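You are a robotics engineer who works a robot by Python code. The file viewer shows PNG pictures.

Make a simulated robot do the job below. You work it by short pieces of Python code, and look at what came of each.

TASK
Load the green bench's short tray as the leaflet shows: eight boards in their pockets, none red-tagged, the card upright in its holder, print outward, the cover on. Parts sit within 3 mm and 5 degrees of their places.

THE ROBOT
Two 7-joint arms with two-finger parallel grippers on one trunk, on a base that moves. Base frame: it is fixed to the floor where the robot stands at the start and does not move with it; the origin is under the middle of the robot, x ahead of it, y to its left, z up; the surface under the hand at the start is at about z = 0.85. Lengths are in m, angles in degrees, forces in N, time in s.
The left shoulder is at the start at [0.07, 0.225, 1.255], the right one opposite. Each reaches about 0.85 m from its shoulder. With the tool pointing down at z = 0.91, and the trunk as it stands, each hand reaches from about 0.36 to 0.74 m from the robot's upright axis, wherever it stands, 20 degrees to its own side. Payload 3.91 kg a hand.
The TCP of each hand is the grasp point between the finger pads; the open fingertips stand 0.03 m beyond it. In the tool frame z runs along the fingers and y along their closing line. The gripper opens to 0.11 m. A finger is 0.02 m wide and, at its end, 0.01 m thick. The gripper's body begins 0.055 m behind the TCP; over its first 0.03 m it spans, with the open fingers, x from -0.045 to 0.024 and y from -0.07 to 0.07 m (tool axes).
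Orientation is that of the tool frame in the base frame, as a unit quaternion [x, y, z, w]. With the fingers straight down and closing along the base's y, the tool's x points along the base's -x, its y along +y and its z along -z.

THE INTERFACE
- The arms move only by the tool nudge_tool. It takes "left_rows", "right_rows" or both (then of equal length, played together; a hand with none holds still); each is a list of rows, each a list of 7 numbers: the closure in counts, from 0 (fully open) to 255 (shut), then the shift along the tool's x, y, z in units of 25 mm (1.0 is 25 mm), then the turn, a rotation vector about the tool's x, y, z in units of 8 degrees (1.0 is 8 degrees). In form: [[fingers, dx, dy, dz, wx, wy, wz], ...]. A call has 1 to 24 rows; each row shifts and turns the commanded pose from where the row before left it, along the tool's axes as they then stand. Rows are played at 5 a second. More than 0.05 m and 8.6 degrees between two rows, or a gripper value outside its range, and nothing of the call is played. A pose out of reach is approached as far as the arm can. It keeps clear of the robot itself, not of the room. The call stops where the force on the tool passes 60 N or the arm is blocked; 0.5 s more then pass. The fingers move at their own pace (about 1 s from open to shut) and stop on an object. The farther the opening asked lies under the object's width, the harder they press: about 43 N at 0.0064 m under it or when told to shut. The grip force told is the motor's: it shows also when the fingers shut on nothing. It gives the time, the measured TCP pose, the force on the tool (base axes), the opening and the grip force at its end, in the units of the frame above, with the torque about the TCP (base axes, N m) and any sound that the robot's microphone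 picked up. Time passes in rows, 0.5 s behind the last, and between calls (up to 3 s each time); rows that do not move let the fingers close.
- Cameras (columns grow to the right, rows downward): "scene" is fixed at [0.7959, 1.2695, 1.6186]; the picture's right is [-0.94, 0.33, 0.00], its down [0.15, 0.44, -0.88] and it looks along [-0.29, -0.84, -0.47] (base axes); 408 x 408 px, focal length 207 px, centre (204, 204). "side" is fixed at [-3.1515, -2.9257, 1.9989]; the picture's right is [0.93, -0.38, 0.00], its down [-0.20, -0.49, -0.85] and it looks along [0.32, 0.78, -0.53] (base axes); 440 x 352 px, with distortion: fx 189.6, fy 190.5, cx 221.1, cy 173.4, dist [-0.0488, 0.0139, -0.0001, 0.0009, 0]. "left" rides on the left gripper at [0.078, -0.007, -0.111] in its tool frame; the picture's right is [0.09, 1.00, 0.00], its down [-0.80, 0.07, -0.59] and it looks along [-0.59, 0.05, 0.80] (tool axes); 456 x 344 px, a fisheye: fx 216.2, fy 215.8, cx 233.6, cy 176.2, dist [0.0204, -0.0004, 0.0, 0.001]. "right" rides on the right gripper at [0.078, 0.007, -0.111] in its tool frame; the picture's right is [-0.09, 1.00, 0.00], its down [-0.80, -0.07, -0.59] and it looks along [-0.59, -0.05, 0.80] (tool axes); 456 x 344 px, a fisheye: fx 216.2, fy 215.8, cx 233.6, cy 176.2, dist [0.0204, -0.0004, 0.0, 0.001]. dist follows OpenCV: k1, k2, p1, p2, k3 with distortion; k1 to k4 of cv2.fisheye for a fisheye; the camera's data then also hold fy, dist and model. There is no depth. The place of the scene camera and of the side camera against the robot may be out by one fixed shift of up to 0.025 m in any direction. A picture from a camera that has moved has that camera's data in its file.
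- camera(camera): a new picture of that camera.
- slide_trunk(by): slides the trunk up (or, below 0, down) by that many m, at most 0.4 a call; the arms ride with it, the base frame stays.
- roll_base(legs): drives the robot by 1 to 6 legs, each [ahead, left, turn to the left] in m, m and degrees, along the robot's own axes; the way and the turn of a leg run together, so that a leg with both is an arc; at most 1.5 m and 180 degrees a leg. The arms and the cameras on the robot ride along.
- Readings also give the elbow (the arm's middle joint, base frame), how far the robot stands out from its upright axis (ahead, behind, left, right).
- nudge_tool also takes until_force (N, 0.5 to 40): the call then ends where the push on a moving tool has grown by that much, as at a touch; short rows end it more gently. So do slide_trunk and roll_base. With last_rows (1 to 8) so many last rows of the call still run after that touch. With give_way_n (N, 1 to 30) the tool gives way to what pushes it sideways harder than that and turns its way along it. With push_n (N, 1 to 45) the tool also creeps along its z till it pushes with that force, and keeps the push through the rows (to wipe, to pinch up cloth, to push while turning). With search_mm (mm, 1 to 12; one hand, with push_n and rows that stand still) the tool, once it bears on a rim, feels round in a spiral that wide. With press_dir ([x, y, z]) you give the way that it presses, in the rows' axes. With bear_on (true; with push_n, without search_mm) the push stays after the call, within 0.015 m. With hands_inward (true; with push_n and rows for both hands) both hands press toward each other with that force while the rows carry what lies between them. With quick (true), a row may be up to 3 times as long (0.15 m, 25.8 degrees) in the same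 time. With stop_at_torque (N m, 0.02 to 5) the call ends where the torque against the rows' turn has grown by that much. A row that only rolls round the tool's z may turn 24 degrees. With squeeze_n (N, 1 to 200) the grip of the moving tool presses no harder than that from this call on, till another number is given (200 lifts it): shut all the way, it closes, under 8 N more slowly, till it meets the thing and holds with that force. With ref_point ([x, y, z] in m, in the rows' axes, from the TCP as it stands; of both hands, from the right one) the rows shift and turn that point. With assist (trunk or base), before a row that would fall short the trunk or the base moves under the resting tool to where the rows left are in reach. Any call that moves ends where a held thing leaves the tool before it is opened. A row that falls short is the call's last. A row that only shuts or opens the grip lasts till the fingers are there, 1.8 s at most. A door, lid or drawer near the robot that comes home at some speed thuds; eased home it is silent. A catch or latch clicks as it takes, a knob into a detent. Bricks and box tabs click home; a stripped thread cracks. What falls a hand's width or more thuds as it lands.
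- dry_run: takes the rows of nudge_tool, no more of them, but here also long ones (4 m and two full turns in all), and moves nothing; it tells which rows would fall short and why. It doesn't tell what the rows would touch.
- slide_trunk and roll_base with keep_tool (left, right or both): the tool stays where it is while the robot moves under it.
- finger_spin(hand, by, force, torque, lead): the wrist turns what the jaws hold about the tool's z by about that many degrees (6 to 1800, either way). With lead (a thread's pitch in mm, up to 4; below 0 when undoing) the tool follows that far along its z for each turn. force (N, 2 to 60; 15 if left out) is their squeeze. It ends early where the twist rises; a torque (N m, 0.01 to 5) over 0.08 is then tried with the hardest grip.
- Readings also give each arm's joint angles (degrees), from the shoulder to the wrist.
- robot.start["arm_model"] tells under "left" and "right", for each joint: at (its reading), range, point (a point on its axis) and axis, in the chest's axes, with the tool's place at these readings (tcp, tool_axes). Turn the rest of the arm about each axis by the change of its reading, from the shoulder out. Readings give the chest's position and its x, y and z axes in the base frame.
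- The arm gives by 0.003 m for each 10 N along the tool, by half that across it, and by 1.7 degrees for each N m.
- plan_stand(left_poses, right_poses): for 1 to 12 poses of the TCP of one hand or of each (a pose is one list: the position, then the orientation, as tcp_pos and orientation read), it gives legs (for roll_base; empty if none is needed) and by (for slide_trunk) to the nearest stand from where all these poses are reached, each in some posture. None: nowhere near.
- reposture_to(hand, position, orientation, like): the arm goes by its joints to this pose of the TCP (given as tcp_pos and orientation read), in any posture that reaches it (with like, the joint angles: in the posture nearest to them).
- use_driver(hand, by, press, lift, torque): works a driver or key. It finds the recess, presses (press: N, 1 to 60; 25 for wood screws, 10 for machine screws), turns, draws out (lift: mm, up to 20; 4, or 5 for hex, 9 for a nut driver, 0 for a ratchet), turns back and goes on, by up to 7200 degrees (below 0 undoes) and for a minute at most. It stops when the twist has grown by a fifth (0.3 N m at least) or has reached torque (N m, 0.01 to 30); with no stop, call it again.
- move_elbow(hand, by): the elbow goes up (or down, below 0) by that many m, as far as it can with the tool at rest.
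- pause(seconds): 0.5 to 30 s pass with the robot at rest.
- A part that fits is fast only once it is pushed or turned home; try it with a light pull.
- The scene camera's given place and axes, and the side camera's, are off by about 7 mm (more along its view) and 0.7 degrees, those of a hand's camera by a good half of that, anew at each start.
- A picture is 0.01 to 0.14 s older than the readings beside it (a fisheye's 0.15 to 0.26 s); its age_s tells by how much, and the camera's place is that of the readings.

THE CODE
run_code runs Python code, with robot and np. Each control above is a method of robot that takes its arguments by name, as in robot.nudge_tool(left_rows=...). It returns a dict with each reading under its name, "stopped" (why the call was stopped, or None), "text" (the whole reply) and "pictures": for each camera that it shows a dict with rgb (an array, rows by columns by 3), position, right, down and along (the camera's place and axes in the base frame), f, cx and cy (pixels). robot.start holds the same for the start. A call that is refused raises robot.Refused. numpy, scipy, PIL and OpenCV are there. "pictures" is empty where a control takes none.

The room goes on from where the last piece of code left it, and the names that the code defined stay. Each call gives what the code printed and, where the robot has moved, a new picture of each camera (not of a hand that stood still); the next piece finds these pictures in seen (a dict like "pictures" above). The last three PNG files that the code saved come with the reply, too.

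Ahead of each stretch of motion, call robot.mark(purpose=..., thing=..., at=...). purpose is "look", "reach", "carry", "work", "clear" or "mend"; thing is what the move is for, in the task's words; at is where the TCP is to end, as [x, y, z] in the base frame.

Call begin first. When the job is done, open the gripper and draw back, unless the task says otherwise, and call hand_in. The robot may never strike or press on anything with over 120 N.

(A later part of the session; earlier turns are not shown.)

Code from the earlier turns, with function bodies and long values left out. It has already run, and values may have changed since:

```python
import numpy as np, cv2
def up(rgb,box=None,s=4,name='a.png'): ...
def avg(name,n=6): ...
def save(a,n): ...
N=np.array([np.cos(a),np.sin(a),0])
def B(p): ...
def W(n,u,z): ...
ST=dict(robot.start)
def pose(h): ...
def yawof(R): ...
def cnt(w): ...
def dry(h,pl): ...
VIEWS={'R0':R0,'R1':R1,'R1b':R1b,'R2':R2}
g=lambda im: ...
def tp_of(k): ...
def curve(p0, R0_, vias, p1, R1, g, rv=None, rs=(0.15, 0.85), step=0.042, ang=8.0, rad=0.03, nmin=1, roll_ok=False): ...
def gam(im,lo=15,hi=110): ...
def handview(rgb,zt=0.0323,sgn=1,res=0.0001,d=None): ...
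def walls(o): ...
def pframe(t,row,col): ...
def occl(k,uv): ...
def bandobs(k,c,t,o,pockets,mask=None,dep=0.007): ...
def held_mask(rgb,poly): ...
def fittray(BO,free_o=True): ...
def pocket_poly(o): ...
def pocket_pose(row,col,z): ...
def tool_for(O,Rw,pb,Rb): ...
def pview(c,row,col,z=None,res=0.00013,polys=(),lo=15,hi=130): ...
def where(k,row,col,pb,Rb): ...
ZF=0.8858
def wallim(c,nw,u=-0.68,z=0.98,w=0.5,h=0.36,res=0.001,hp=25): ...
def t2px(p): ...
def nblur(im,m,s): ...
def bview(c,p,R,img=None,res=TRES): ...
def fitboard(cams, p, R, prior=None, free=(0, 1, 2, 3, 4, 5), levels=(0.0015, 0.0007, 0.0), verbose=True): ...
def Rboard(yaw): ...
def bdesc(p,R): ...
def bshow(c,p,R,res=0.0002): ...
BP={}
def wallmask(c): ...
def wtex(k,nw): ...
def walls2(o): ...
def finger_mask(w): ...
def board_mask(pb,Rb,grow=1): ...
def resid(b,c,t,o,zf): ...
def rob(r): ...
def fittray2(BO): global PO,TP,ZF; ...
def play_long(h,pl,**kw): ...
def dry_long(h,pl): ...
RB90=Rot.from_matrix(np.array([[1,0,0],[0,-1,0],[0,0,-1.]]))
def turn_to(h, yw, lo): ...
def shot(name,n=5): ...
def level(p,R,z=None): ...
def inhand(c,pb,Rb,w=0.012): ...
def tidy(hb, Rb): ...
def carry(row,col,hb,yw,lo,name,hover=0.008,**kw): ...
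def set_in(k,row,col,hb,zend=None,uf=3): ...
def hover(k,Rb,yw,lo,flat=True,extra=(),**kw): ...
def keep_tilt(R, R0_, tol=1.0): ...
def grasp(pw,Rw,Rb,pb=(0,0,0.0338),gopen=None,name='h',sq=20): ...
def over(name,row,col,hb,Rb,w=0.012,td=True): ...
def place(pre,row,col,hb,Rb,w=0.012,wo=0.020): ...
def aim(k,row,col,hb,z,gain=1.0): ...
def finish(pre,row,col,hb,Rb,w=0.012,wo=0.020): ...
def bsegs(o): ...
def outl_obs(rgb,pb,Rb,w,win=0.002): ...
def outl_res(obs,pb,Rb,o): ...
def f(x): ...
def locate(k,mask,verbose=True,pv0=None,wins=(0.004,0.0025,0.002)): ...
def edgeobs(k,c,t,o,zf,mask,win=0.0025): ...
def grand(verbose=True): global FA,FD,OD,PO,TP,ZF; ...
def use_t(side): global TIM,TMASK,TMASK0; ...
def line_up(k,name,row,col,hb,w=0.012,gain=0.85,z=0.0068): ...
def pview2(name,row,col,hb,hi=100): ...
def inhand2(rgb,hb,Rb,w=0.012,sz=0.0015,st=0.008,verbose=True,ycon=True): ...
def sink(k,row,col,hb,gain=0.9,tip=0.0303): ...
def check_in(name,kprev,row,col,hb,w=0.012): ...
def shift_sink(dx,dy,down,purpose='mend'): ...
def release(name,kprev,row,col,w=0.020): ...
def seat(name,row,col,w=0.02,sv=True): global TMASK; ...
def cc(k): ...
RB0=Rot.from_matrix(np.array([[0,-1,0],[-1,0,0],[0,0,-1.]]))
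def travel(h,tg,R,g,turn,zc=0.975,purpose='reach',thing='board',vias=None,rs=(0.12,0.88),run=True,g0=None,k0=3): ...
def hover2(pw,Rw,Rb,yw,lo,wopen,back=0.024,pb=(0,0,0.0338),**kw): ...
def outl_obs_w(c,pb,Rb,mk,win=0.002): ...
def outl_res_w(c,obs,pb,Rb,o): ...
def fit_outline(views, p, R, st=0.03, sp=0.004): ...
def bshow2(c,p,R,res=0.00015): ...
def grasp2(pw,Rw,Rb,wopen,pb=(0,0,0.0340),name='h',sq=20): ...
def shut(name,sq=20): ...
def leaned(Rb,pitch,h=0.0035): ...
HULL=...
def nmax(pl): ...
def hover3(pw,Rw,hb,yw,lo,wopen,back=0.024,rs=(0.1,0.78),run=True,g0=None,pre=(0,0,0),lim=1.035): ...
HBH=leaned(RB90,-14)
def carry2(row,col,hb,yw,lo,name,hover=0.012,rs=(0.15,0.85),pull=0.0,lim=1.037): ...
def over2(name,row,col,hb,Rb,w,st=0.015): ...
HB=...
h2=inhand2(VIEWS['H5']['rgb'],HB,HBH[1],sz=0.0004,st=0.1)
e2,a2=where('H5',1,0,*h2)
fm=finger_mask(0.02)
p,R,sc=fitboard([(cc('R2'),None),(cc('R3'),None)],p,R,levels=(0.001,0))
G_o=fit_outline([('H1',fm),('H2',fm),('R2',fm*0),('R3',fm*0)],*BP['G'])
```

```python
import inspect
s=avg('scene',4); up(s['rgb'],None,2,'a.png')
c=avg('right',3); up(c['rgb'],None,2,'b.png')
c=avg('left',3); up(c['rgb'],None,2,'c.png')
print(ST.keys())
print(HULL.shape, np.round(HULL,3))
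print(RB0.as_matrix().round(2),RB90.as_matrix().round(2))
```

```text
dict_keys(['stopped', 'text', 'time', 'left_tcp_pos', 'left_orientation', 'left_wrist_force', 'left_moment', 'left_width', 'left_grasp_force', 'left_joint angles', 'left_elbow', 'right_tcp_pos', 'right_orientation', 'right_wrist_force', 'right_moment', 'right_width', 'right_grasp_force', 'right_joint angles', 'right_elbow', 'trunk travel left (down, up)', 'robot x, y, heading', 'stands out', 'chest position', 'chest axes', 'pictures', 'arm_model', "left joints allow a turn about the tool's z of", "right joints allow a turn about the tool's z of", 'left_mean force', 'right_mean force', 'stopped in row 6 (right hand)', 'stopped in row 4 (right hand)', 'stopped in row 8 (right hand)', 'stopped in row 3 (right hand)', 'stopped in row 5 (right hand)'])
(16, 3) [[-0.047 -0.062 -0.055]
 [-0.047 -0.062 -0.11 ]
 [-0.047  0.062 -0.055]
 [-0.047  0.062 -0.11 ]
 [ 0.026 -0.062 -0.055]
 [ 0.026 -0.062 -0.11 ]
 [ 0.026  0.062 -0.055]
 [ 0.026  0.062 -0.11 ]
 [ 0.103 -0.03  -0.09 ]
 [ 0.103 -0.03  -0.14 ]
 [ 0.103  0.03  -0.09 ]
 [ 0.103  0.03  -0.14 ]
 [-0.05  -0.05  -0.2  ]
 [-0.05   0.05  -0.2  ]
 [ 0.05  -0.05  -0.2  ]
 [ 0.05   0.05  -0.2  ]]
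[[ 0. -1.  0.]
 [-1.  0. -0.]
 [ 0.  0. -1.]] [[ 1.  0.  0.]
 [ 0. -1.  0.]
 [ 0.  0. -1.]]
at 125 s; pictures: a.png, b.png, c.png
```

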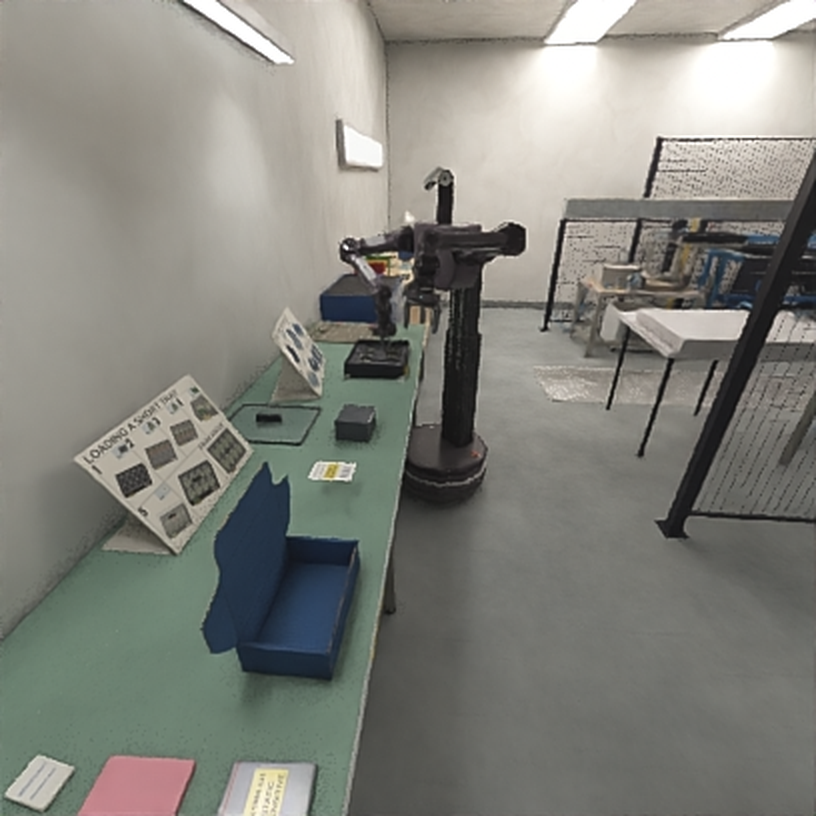

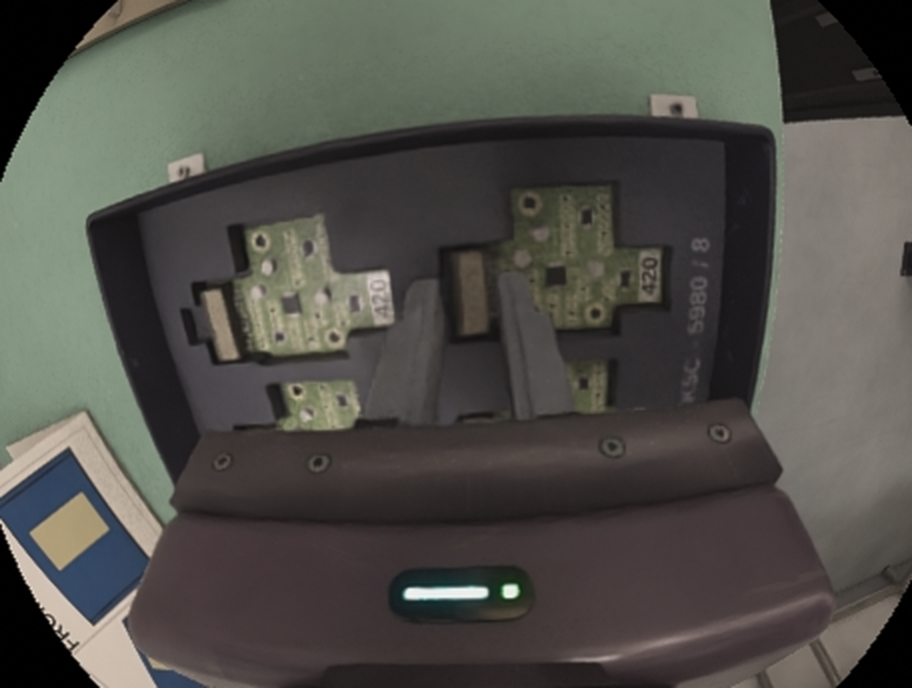

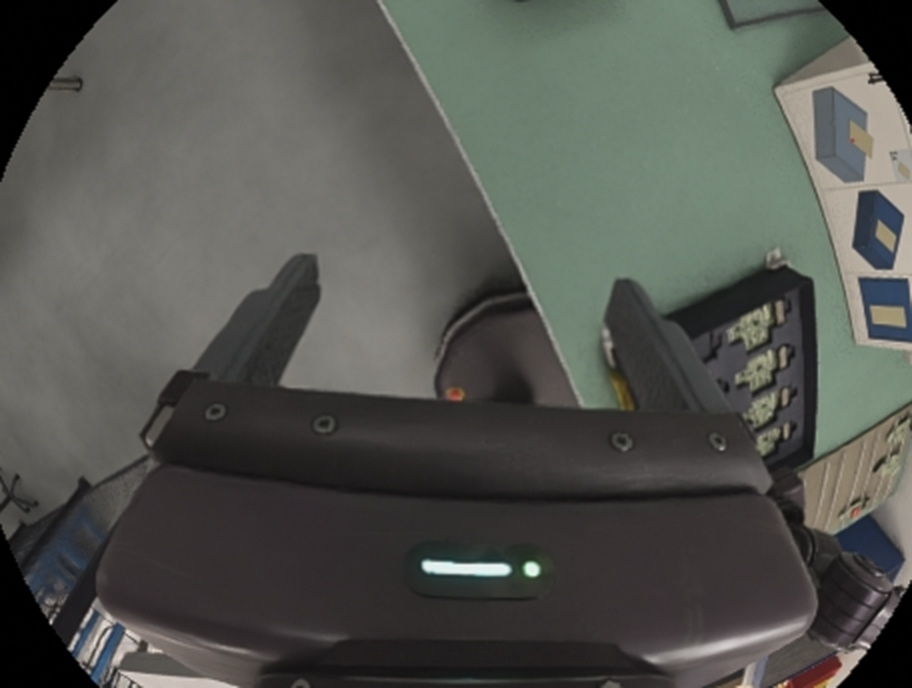

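```python
pF,RF=BP['F']; pF,RF=level(pF,RF); print(bdesc(pF,RF))
for ln in (8,10,12,14):
    hb=leaned(RB0,ln); p,R=tool_for(pF,RF,*hb); print(ln,B(p),B(R.as_matrix()[:,2]),round(nmax([(p,R,0)]),4))
hb=leaned(RB0,12)
r=hover3(pF,RF,hb,-3,90,0.044,run=False,g0=cnt(0.02),pre=(-0.02,0,0))
p0,R0_=pose('right'); p,R=tool_for(pF,RF,*hb)
O,Rw=pocket_pose(1,2,ZF+0.012); p2,R2=tool_for(O,Rw,*hb); print(B(p2),yawof(R2))
a_=p0.copy(); a_[2]=0.975; b_=p.copy(); b_[2]=0.975
pl1=curve(p0,R0_,[a_,b_],p,R,0,rv=-93,rad=0.04); c_=p2.copy(); c_[2]=0.978
for tr in (yawof(R2)-yawof(R),yawof(R2)-yawof(R)+360):
    pl2=curve(p,R,[b_-N*0.05,c_],p2,R2,0,rv=tr,rad=0.04)
    pl=[pl1[i] for i in np.round(np.linspace(0,len(pl1)-1,7)).astype(int)]+[pl2[i] for i in np.round(np.linspace(1,len(pl2)-1,17)).astype(int)]
    print(round(tr),len(pl2),dry('right',pl))
```

```text
con [ 1.0017 -0.6265  0.87  ] yaw -2.77  pitch(con up) 0.0 roll(lobe up) 0.0
8 [ 0.9974 -0.6263  0.9037] [ 0.139  -0.0067 -0.9903] 1.0393
10 [ 0.9964 -0.6263  0.9035] [ 0.1734 -0.0084 -0.9848] 1.036
12 [ 0.9953 -0.6262  0.9033] [ 0.2077 -0.0101 -0.9781] 1.0328
14 [ 0.9943 -0.6262  0.9031] [ 0.2416 -0.0117 -0.9703] 1.0295
tool [ 0.9953 -0.6262  0.9273] [ 0.21 -0.01 -0.98] nearest to wall n 1.033
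19 rows; every row is in reach
[ 0.5028 -0.2524  0.9343] 0.5062946622744278
3 18 right hand would fall short: row 15, 16, 17, 18, 19, 20, 21, 22, 23, 24 (row 15: joint 5, 7 at its end (1 is at the shoulder); short by 0.017 m and 0.0 degrees; another posture of the arm reaches the last pose; with assist the robot looks for a place from which the rows are in reach)
363 52 every row is in reach
at 125 s; pictures: scene, side
```

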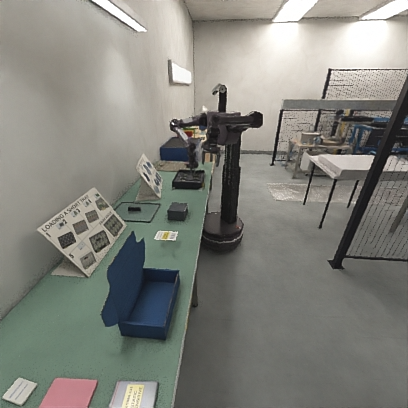

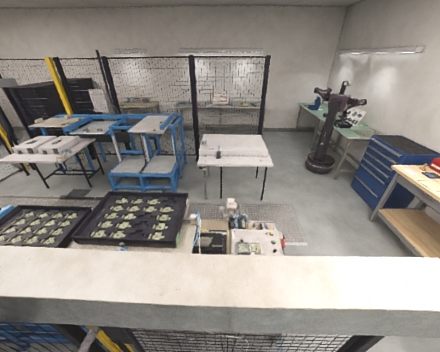

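```python
hbF=leaned(RB0,12)
r=hover3(pF,RF,hbF,-3,90,0.044,g0=cnt(0.02),pre=(-0.02,0,0))
c=shot('F1'); use_t(90)
p,R,sc=fitboard([(c,finger_mask(0.044))],pF,RF); print(bdesc(p,R),sc)
save(bshow2(c,p,R),'b.png'); up(c['rgb'],None,2,'a.png')
```

```text
tool [ 0.9953 -0.6262  0.9273] [ 0.21 -0.01 -0.98] nearest to wall n 1.033
19 rows; every row is in reach
right t 129.9 B [ 0.9918 -0.6275  0.9274] yaw -2.75 z [ 0.2048 -0.0012 -0.9788] w 0.0436 gf 0.2 F [0.2, -0.8, 0.3] q [81.3, 64.7, -117.0, 57.0, -49.0, 6.8, 136.0] stop None
con [ 1.0014 -0.6241  0.8713] yaw -2.26  pitch(con up) -1.1 roll(lobe up) 0.4 [0.89]
at 130 s; pictures: scene, right, side, b.png, a.png
```

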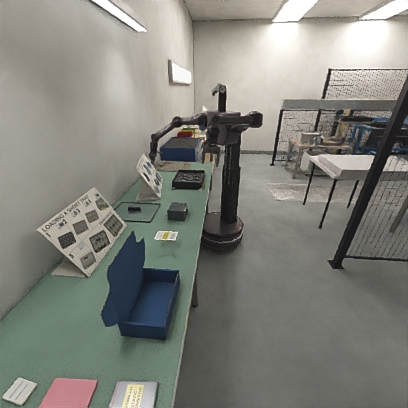

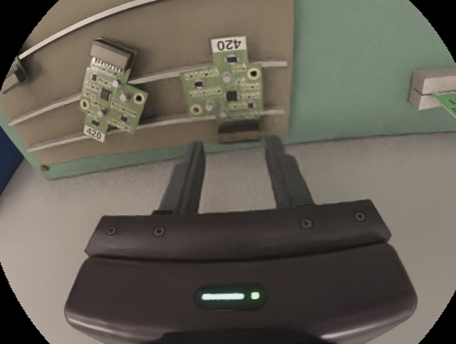

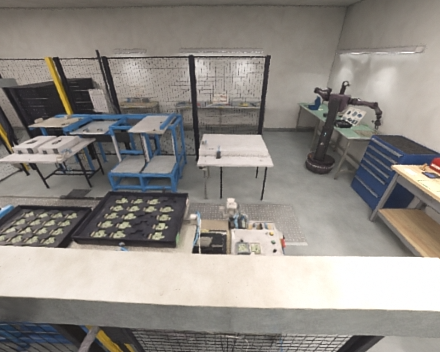

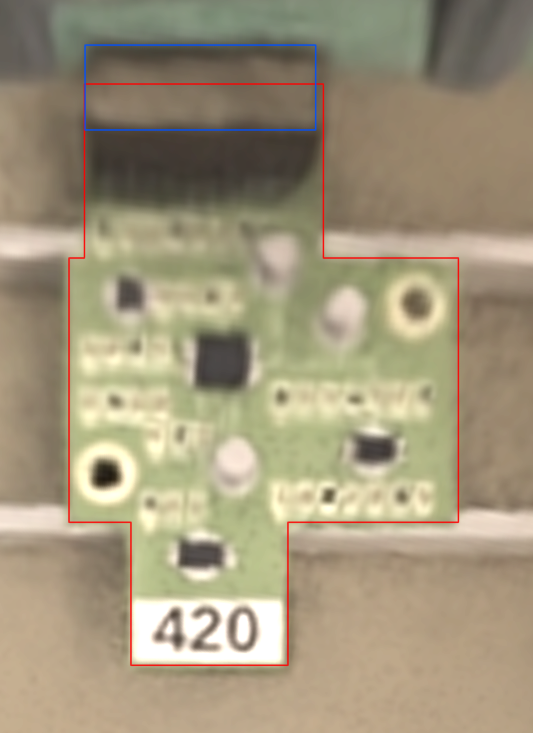

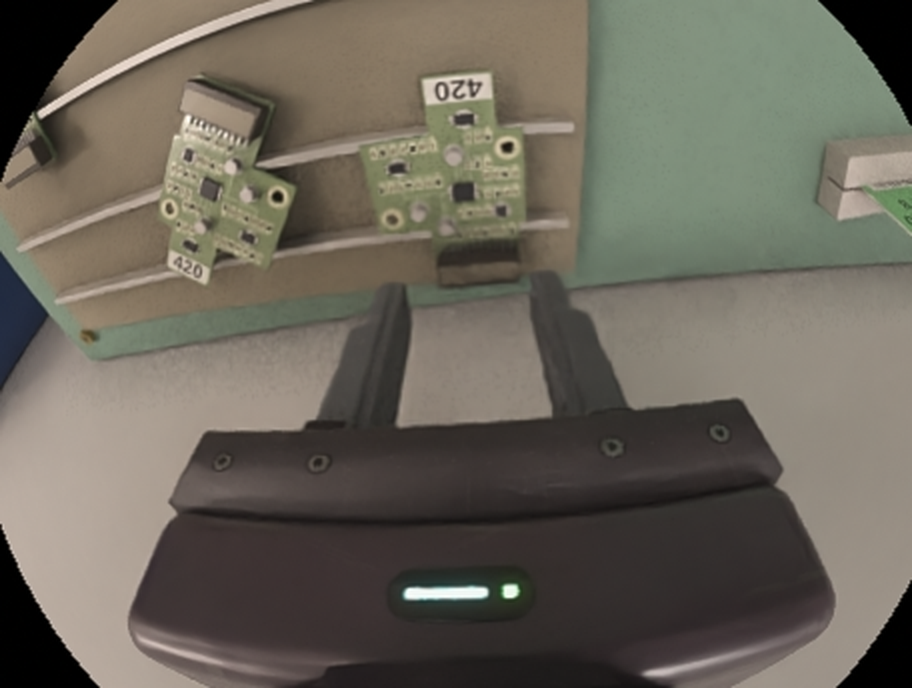

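```python
pl_,Rl_=level(p,R); po,Ro=fit_outline([('F1',finger_mask(0.044))],pl_,Rl_,st=0.01)
pw,Rw=level((p+po)/2,Ro); print(bdesc(pw,Rw))
pt,Rt=tool_for(pw,Rw,*hbF); print(B(pt),nmax([(pt,Rt,0)]))
r,hb=grasp2(pw,Rw,hbF[1],0.044,pb=hbF[0],name='F')
print(hbF[0]*1000)
```

```text
outline con [ 1.0012 -0.624   0.8721] yaw -2.50  pitch(con up) -0.1 roll(lobe up) -0.3 [17] sd [0.1 0.2 0.5] [0.5 0.5 0.3] rms 0.95 []
con [ 1.0013 -0.624   0.8717] yaw -2.50  pitch(con up) 0.0 roll(lobe up) 0.0
[ 0.995  -0.6238  0.905 ] 1.032194473780331
right t 131.4 B [ 0.9972 -0.6243  0.9047] yaw -2.75 z [ 0.2048 -0.0012 -0.9788] w 0.0436 gf 0.1 F [0.0, 0.1, 0.1] q [76.8, 60.6, -116.5, 51.0, -46.0, 9.3, 136.4] stop None
under hand mm [ 2.8  0.5 33.3] deg [-0.95 -0.88  0.26] [0.89]
[ 0.72769092  0.         33.9235166 ]
at 131 s; pictures: scene, right, side, b.png, a.png
```

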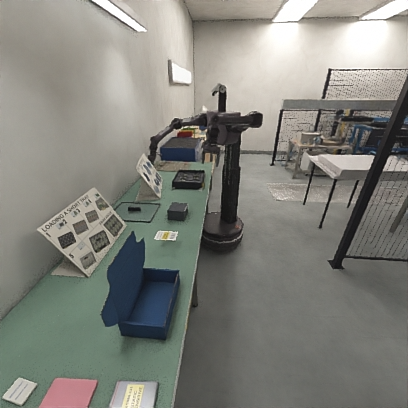

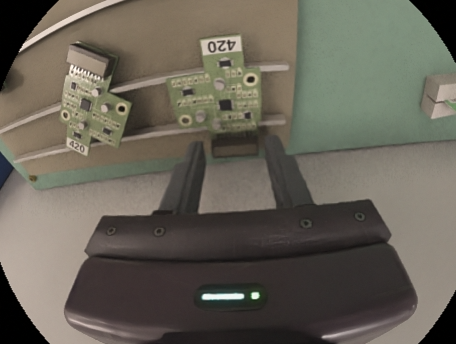

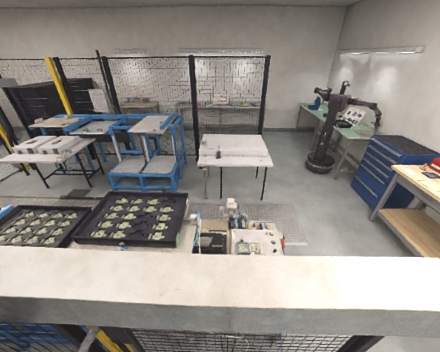

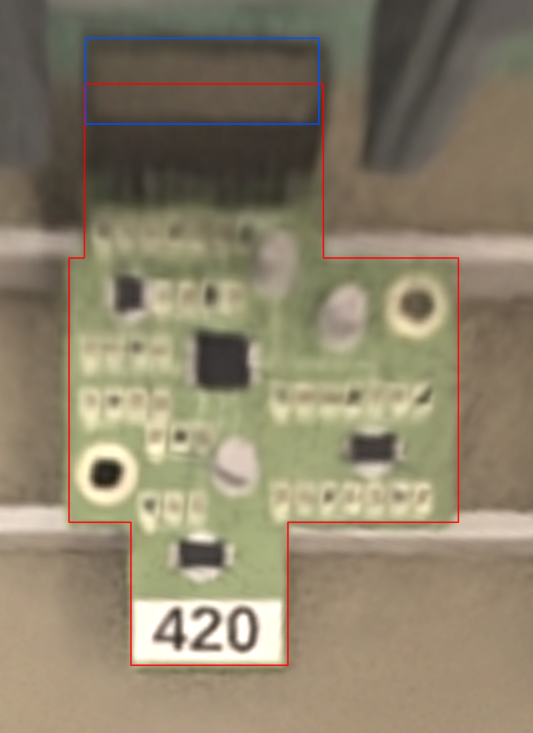

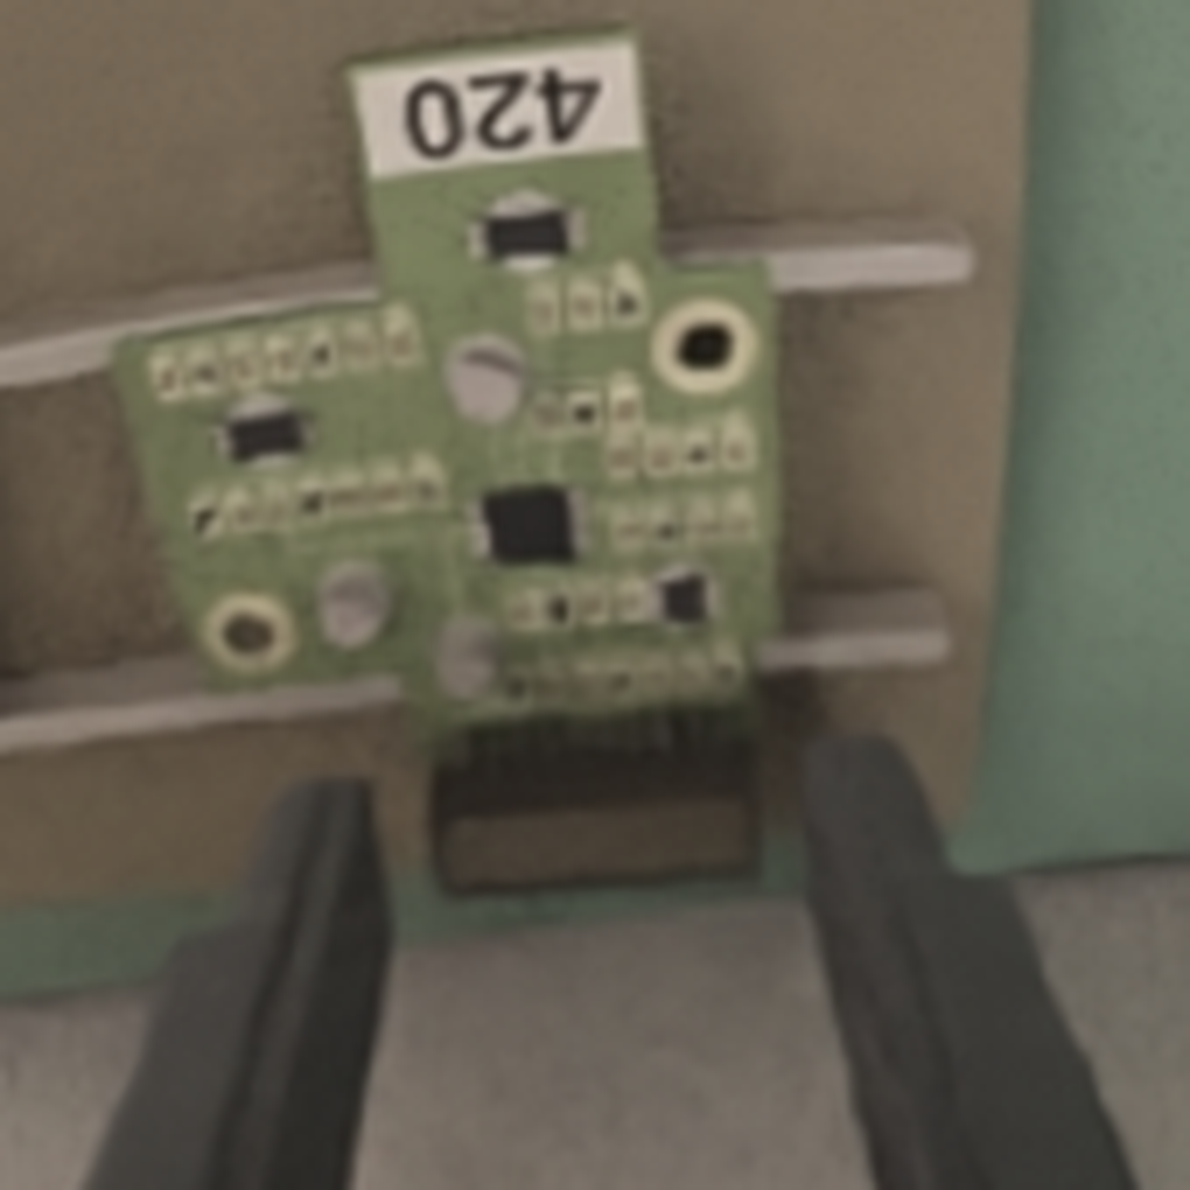

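```python
c=shut('F3'); w=ST['right_width']; HB=inhand(c,hb[0]*[1,0,1],hbF[1],0.0332)
up(c['rgb'],(150,30,320,200),6,'a.png')
```

```text
right t 132.8 B [ 0.9974 -0.6242  0.9051] yaw -2.75 z [ 2.067e-01 -9.000e-04 -9.784e-01] w 0.033 gf 16.3 F [-0.4, -0.2, 1.3] q [76.8, 60.7, -116.4, 51.0, -46.1, 9.1, 136.3] stop None
in hand mm [ 2.7  0.3 33.8] deg [-1.03 -0.73 -0.31] [0.89]
at 133 s; pictures: scene, right, side, b.png, a.png
```

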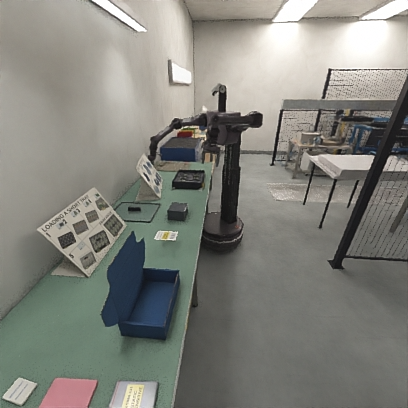

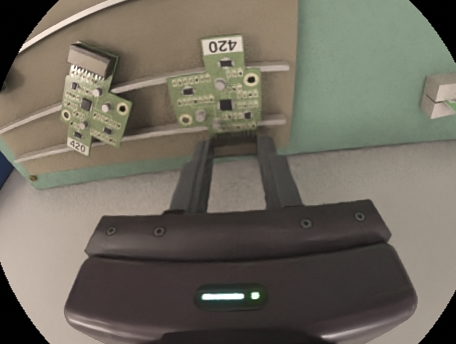

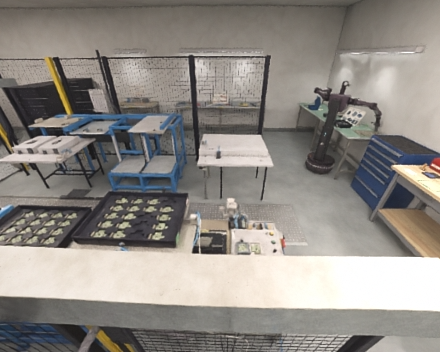

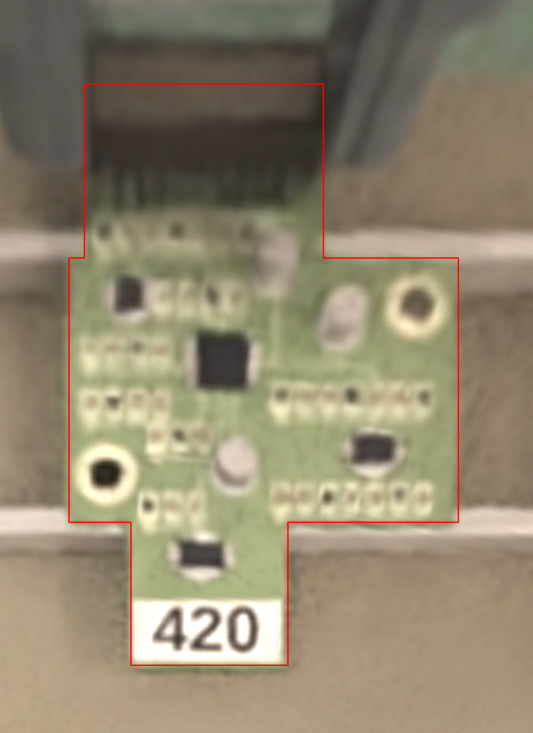

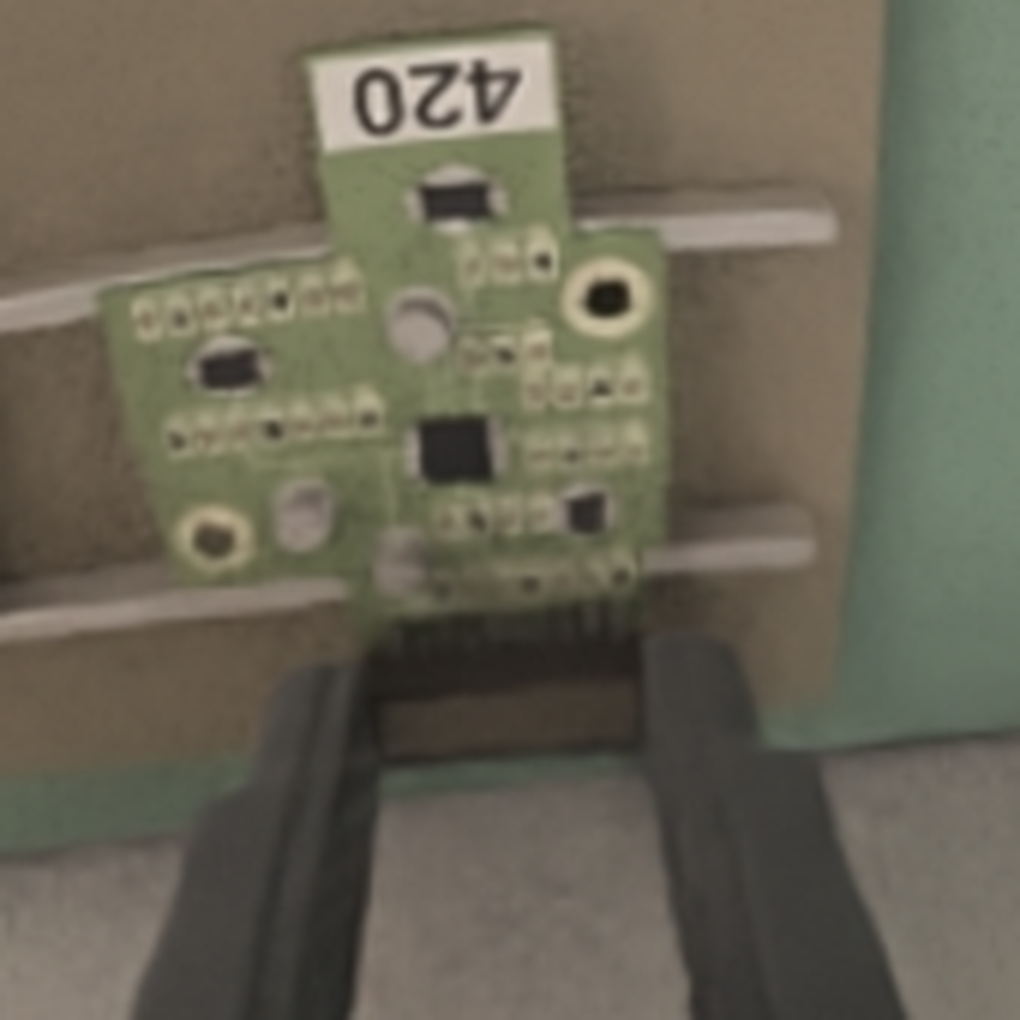

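```python
HB=inhand2(c['rgb'],HB,hbF[1],w=0.0332)
r=carry2(1,2,HB,360,-3,'F4',pull=0.016,rs=(0.12,0.88))
if r is not None:
    HB=over2('F4',1,2,HB,hbF[1],0.0332); up(VIEWS['F4']['rgb'],None,2,'a.png')
```

```text
outline in hand mm [ 3.96  0.46 33.62] deg [ 0.02  0.23 -0.39] 6 rms 0.53
nearest to wall 1.03
51 rows; every row is in reach
right t 145.2 B [ 0.5046 -0.2538  0.9323] yaw 1.12 z [ 0.2065 -0.0023 -0.9784] w 0.033 gf 16.5 F [-0.7, 0.3, 0.5] q [94.4, -4.2, -127.2, 93.8, -61.7, -5.4, -129.4] stop None
outline in hand mm [ 2.5   0.42 34.41] deg [-0.94  0.05 -0.38] 18 rms 1.11
F4 edges 24 nx 15 shift [ 0.9 -1.6 -1.4] [-0.16 -0.02 -0.04] sd [0.2 0.2 0.2] rms 0.7
board in pocket frame mm [2.88 0.57 6.97] deg [-1.01 -0.45  0.14]
[(0, 0, 3), (0, 0, 5), (0, 1, 3), (0, 1, 5), (0, 3, 0), (0, 3, 2), (1, 0, 3), (1, 0, 4), (1, 0, 5), (1, 0, 8), (1, 0, 9), (1, 0, 10), (1, 1, 3), (1, 1, 4), (1, 1, 5), (1, 1, 8), (1, 1, 9), (1, 1, 10), (1, 3, 0), (1, 3, 1), (1, 3, 2), (1, 3, 8), (1, 3, 9), (1, 3, 10)]
at 145 s; pictures: scene, right, side, b.png, c.png, a.png
```

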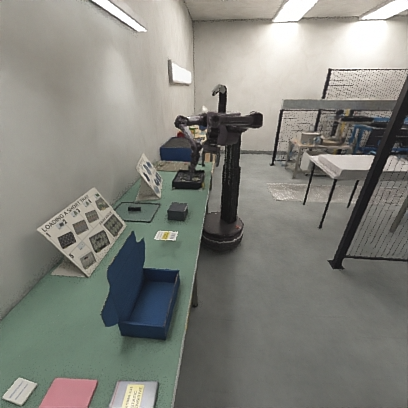

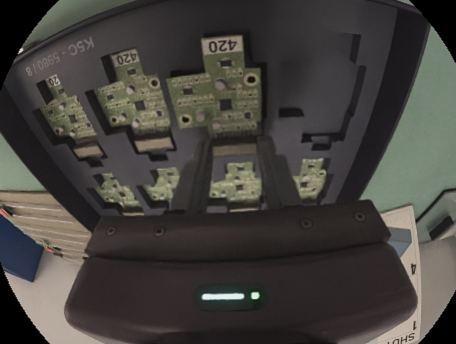

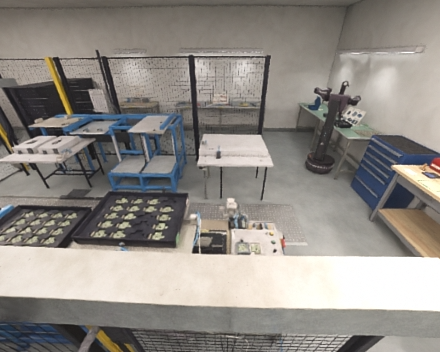

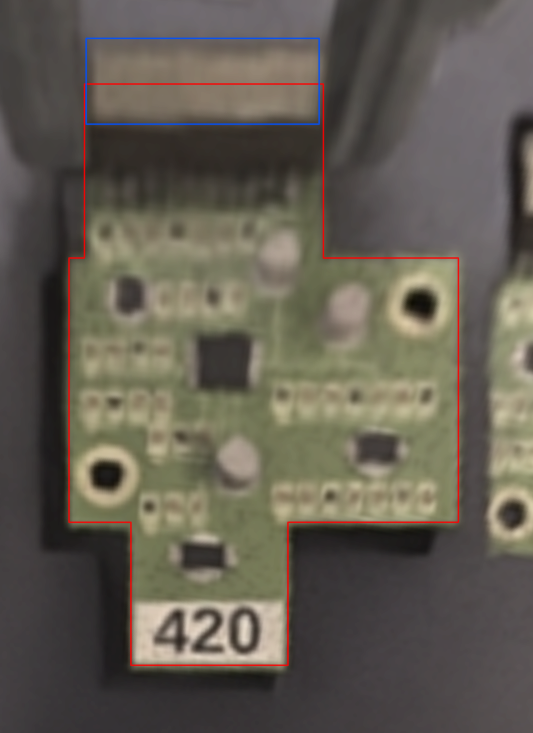

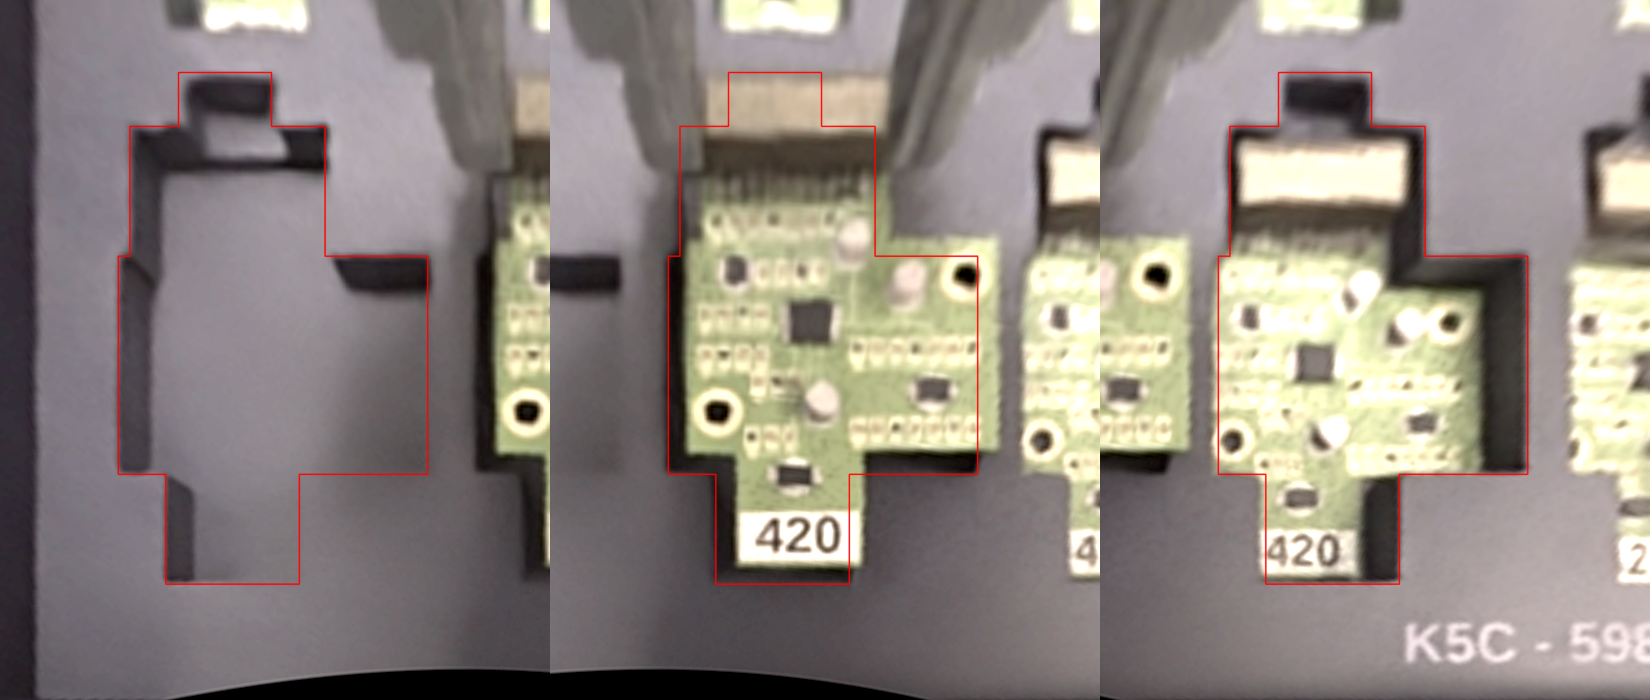

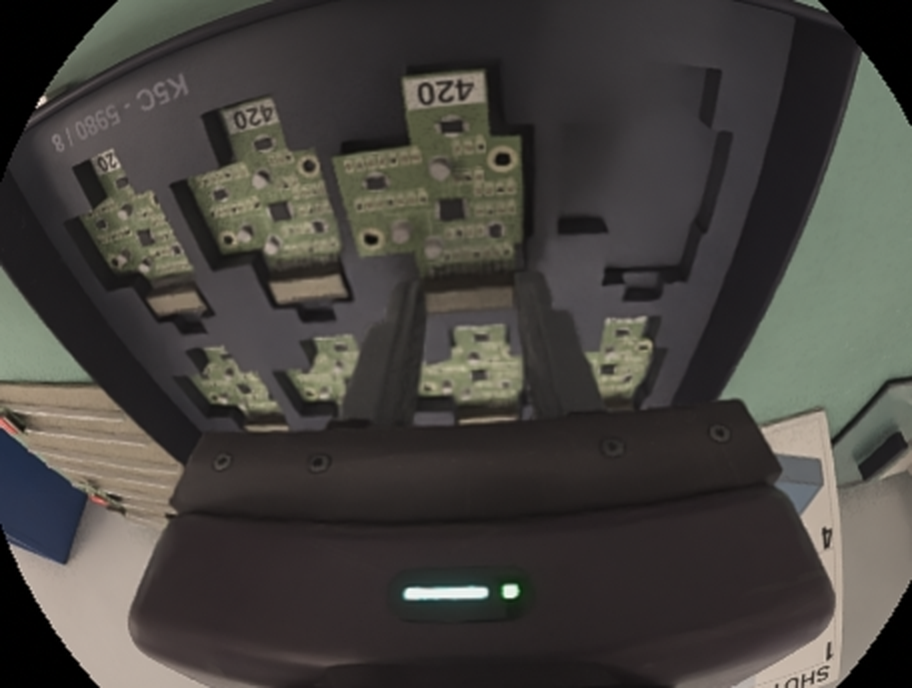

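```python
e=line_up('F4','F4b',1,2,HB,w=0.0332,gain=0.85)
save(pview2('F4b',1,2,HB),'a.png')
```

```text
right t 145.8 B [ 0.5037 -0.2521  0.9318] yaw 1.13 z [ 0.2069 -0.0042 -0.9783] w 0.033 gf 16.7 F [-0.4, -0.4, -1.0] q [94.2, -4.5, -127.3, 93.2, -61.6, -5.2, -129.7] stop None
F4b edges 24 nx 15 shift [-0.5 -1.6 -0.4] [-0.1  -0.07 -0.08] sd [0.2 0.2 0.1] rms 0.71
board in pocket frame mm [ 1.34 -0.44  6.75] deg [-1.01 -0.44  0.18]
at 146 s; pictures: scene, side, a.png
```

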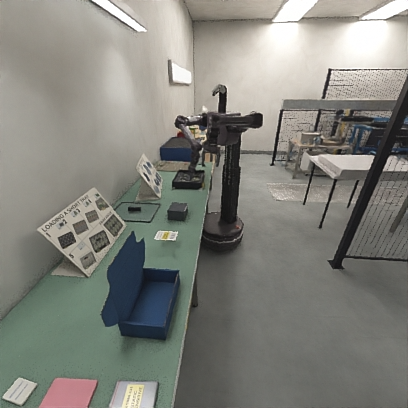

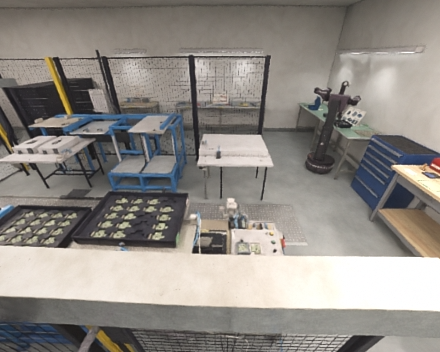

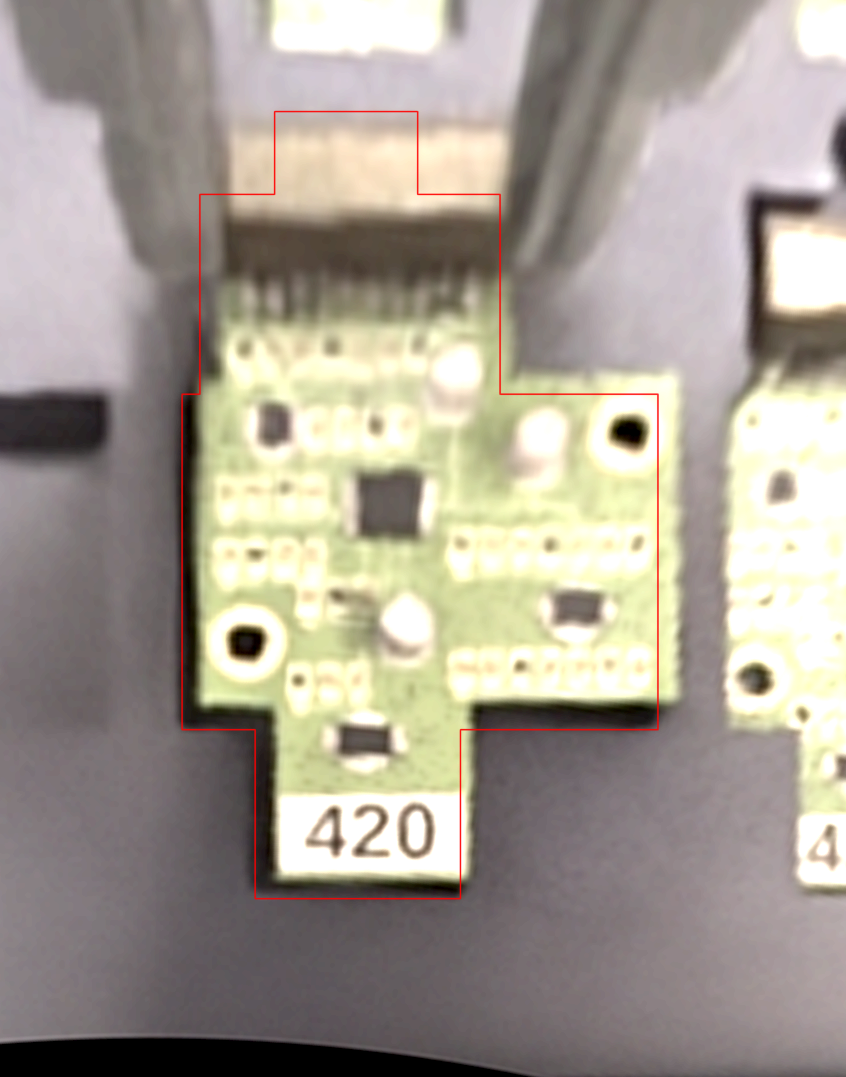

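```python
r=sink('F4b',1,2,HB,gain=1.0,tip=0.0322)
e=check_in('F5','F4b',1,2,HB,w=0.0332); h2=inhand2(VIEWS['F5']['rgb'],HB,hbF[1],w=0.0332)
```

```text
right t 147.4 B [ 0.5031 -0.2504  0.9269] yaw 0.56 z [ 0.2077 -0.0091 -0.9781] w 0.033 gf 16.9 F [0.3, 0.3, -0.8] q [92.5, -4.4, -126.4, 91.6, -62.7, -6.0, -130.4] stop stopped in row 6 (right hand): the force on the tool changed by as much as was asked; the commanded pose now lies on the row's line, as far along as the tool got
F5 edges 24 nx 15 shift [-0.7 -1.  -1.2] [-0.18  0.08 -0.07] sd [0.2 0.2 0.1] rms 0.44
board in pocket frame mm [-2.11 -0.76  1.26] deg [-1.07 -0.69 -0.39]
outline in hand mm [ 2.62  0.56 33.94] deg [-0.26  0.15 -0.18] 17 rms 0.67
at 147 s; pictures: scene, right, side, a.png
```

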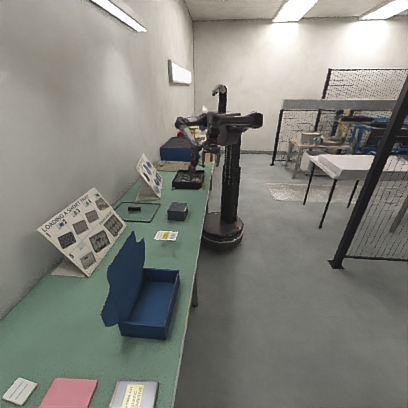

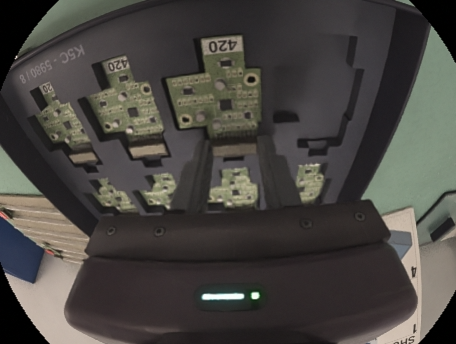

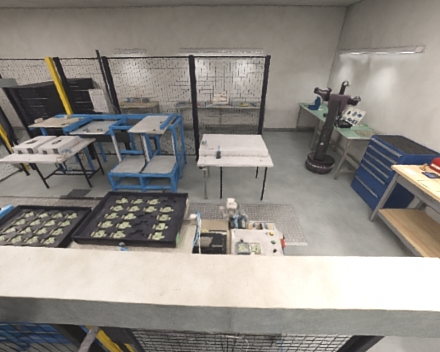

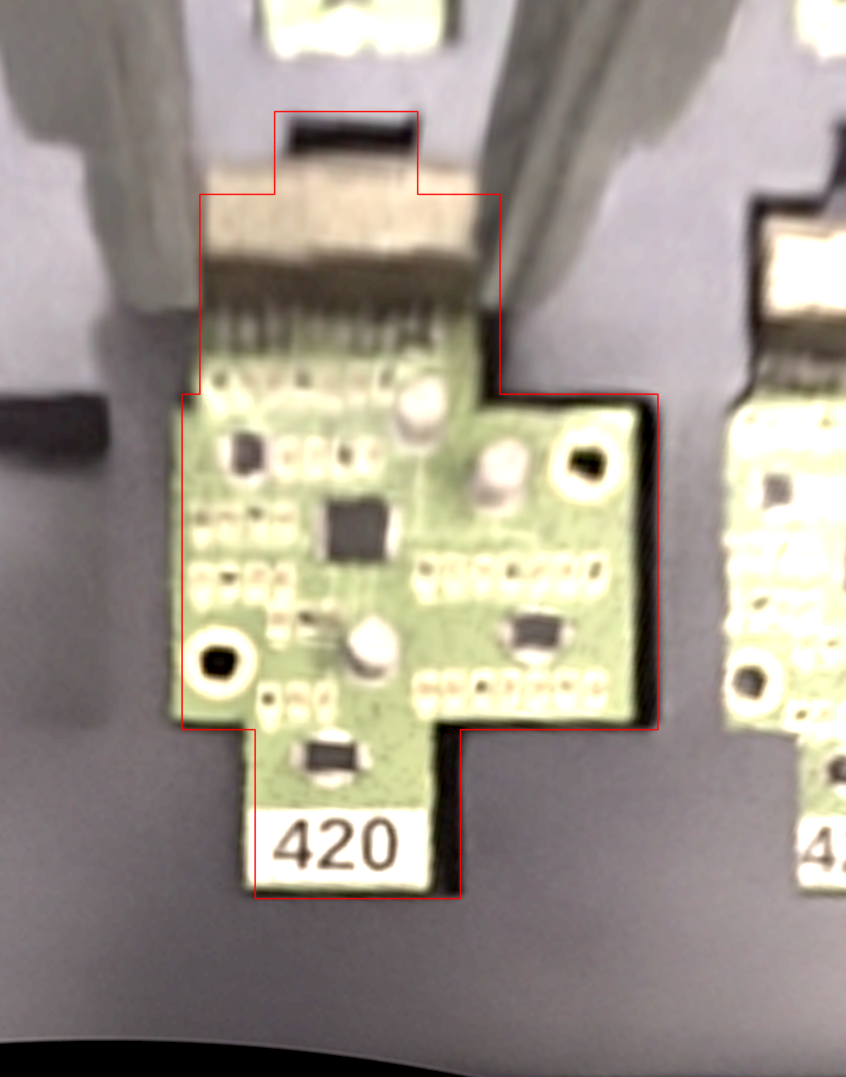

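```python
HB=h2
r=shift_sink(0.0020,0.0003,0.0045)
e=check_in('F5b','F5',1,2,HB,w=0.0332); h2=inhand2(VIEWS['F5b']['rgb'],HB,hbF[1],w=0.0332)
```

```text
right t 148.6 B [ 0.5056 -0.2505  0.9215] yaw 0.56 z [ 0.2077 -0.0091 -0.9781] w 0.033 gf 16.6 F [-0.5, -0.8, -0.2] q [92.0, -4.3, -127.0, 91.4, -62.1, -6.4, -130.7] stop None
F5b edges 23 nx 14 shift [ 0.4 -1.4  0.8] [-0.09  0.01 -0.04] sd [0.2 0.2 0.1] rms 0.52
board in pocket frame mm [ 0.36  0.56 -1.72] deg [-0.36 -0.49 -0.1 ]
outline in hand mm [ 2.68  0.73 33.66] deg [-0.26  0.38 -0.07] 17 rms 0.75
at 149 s; pictures: scene, right, side, a.png
```

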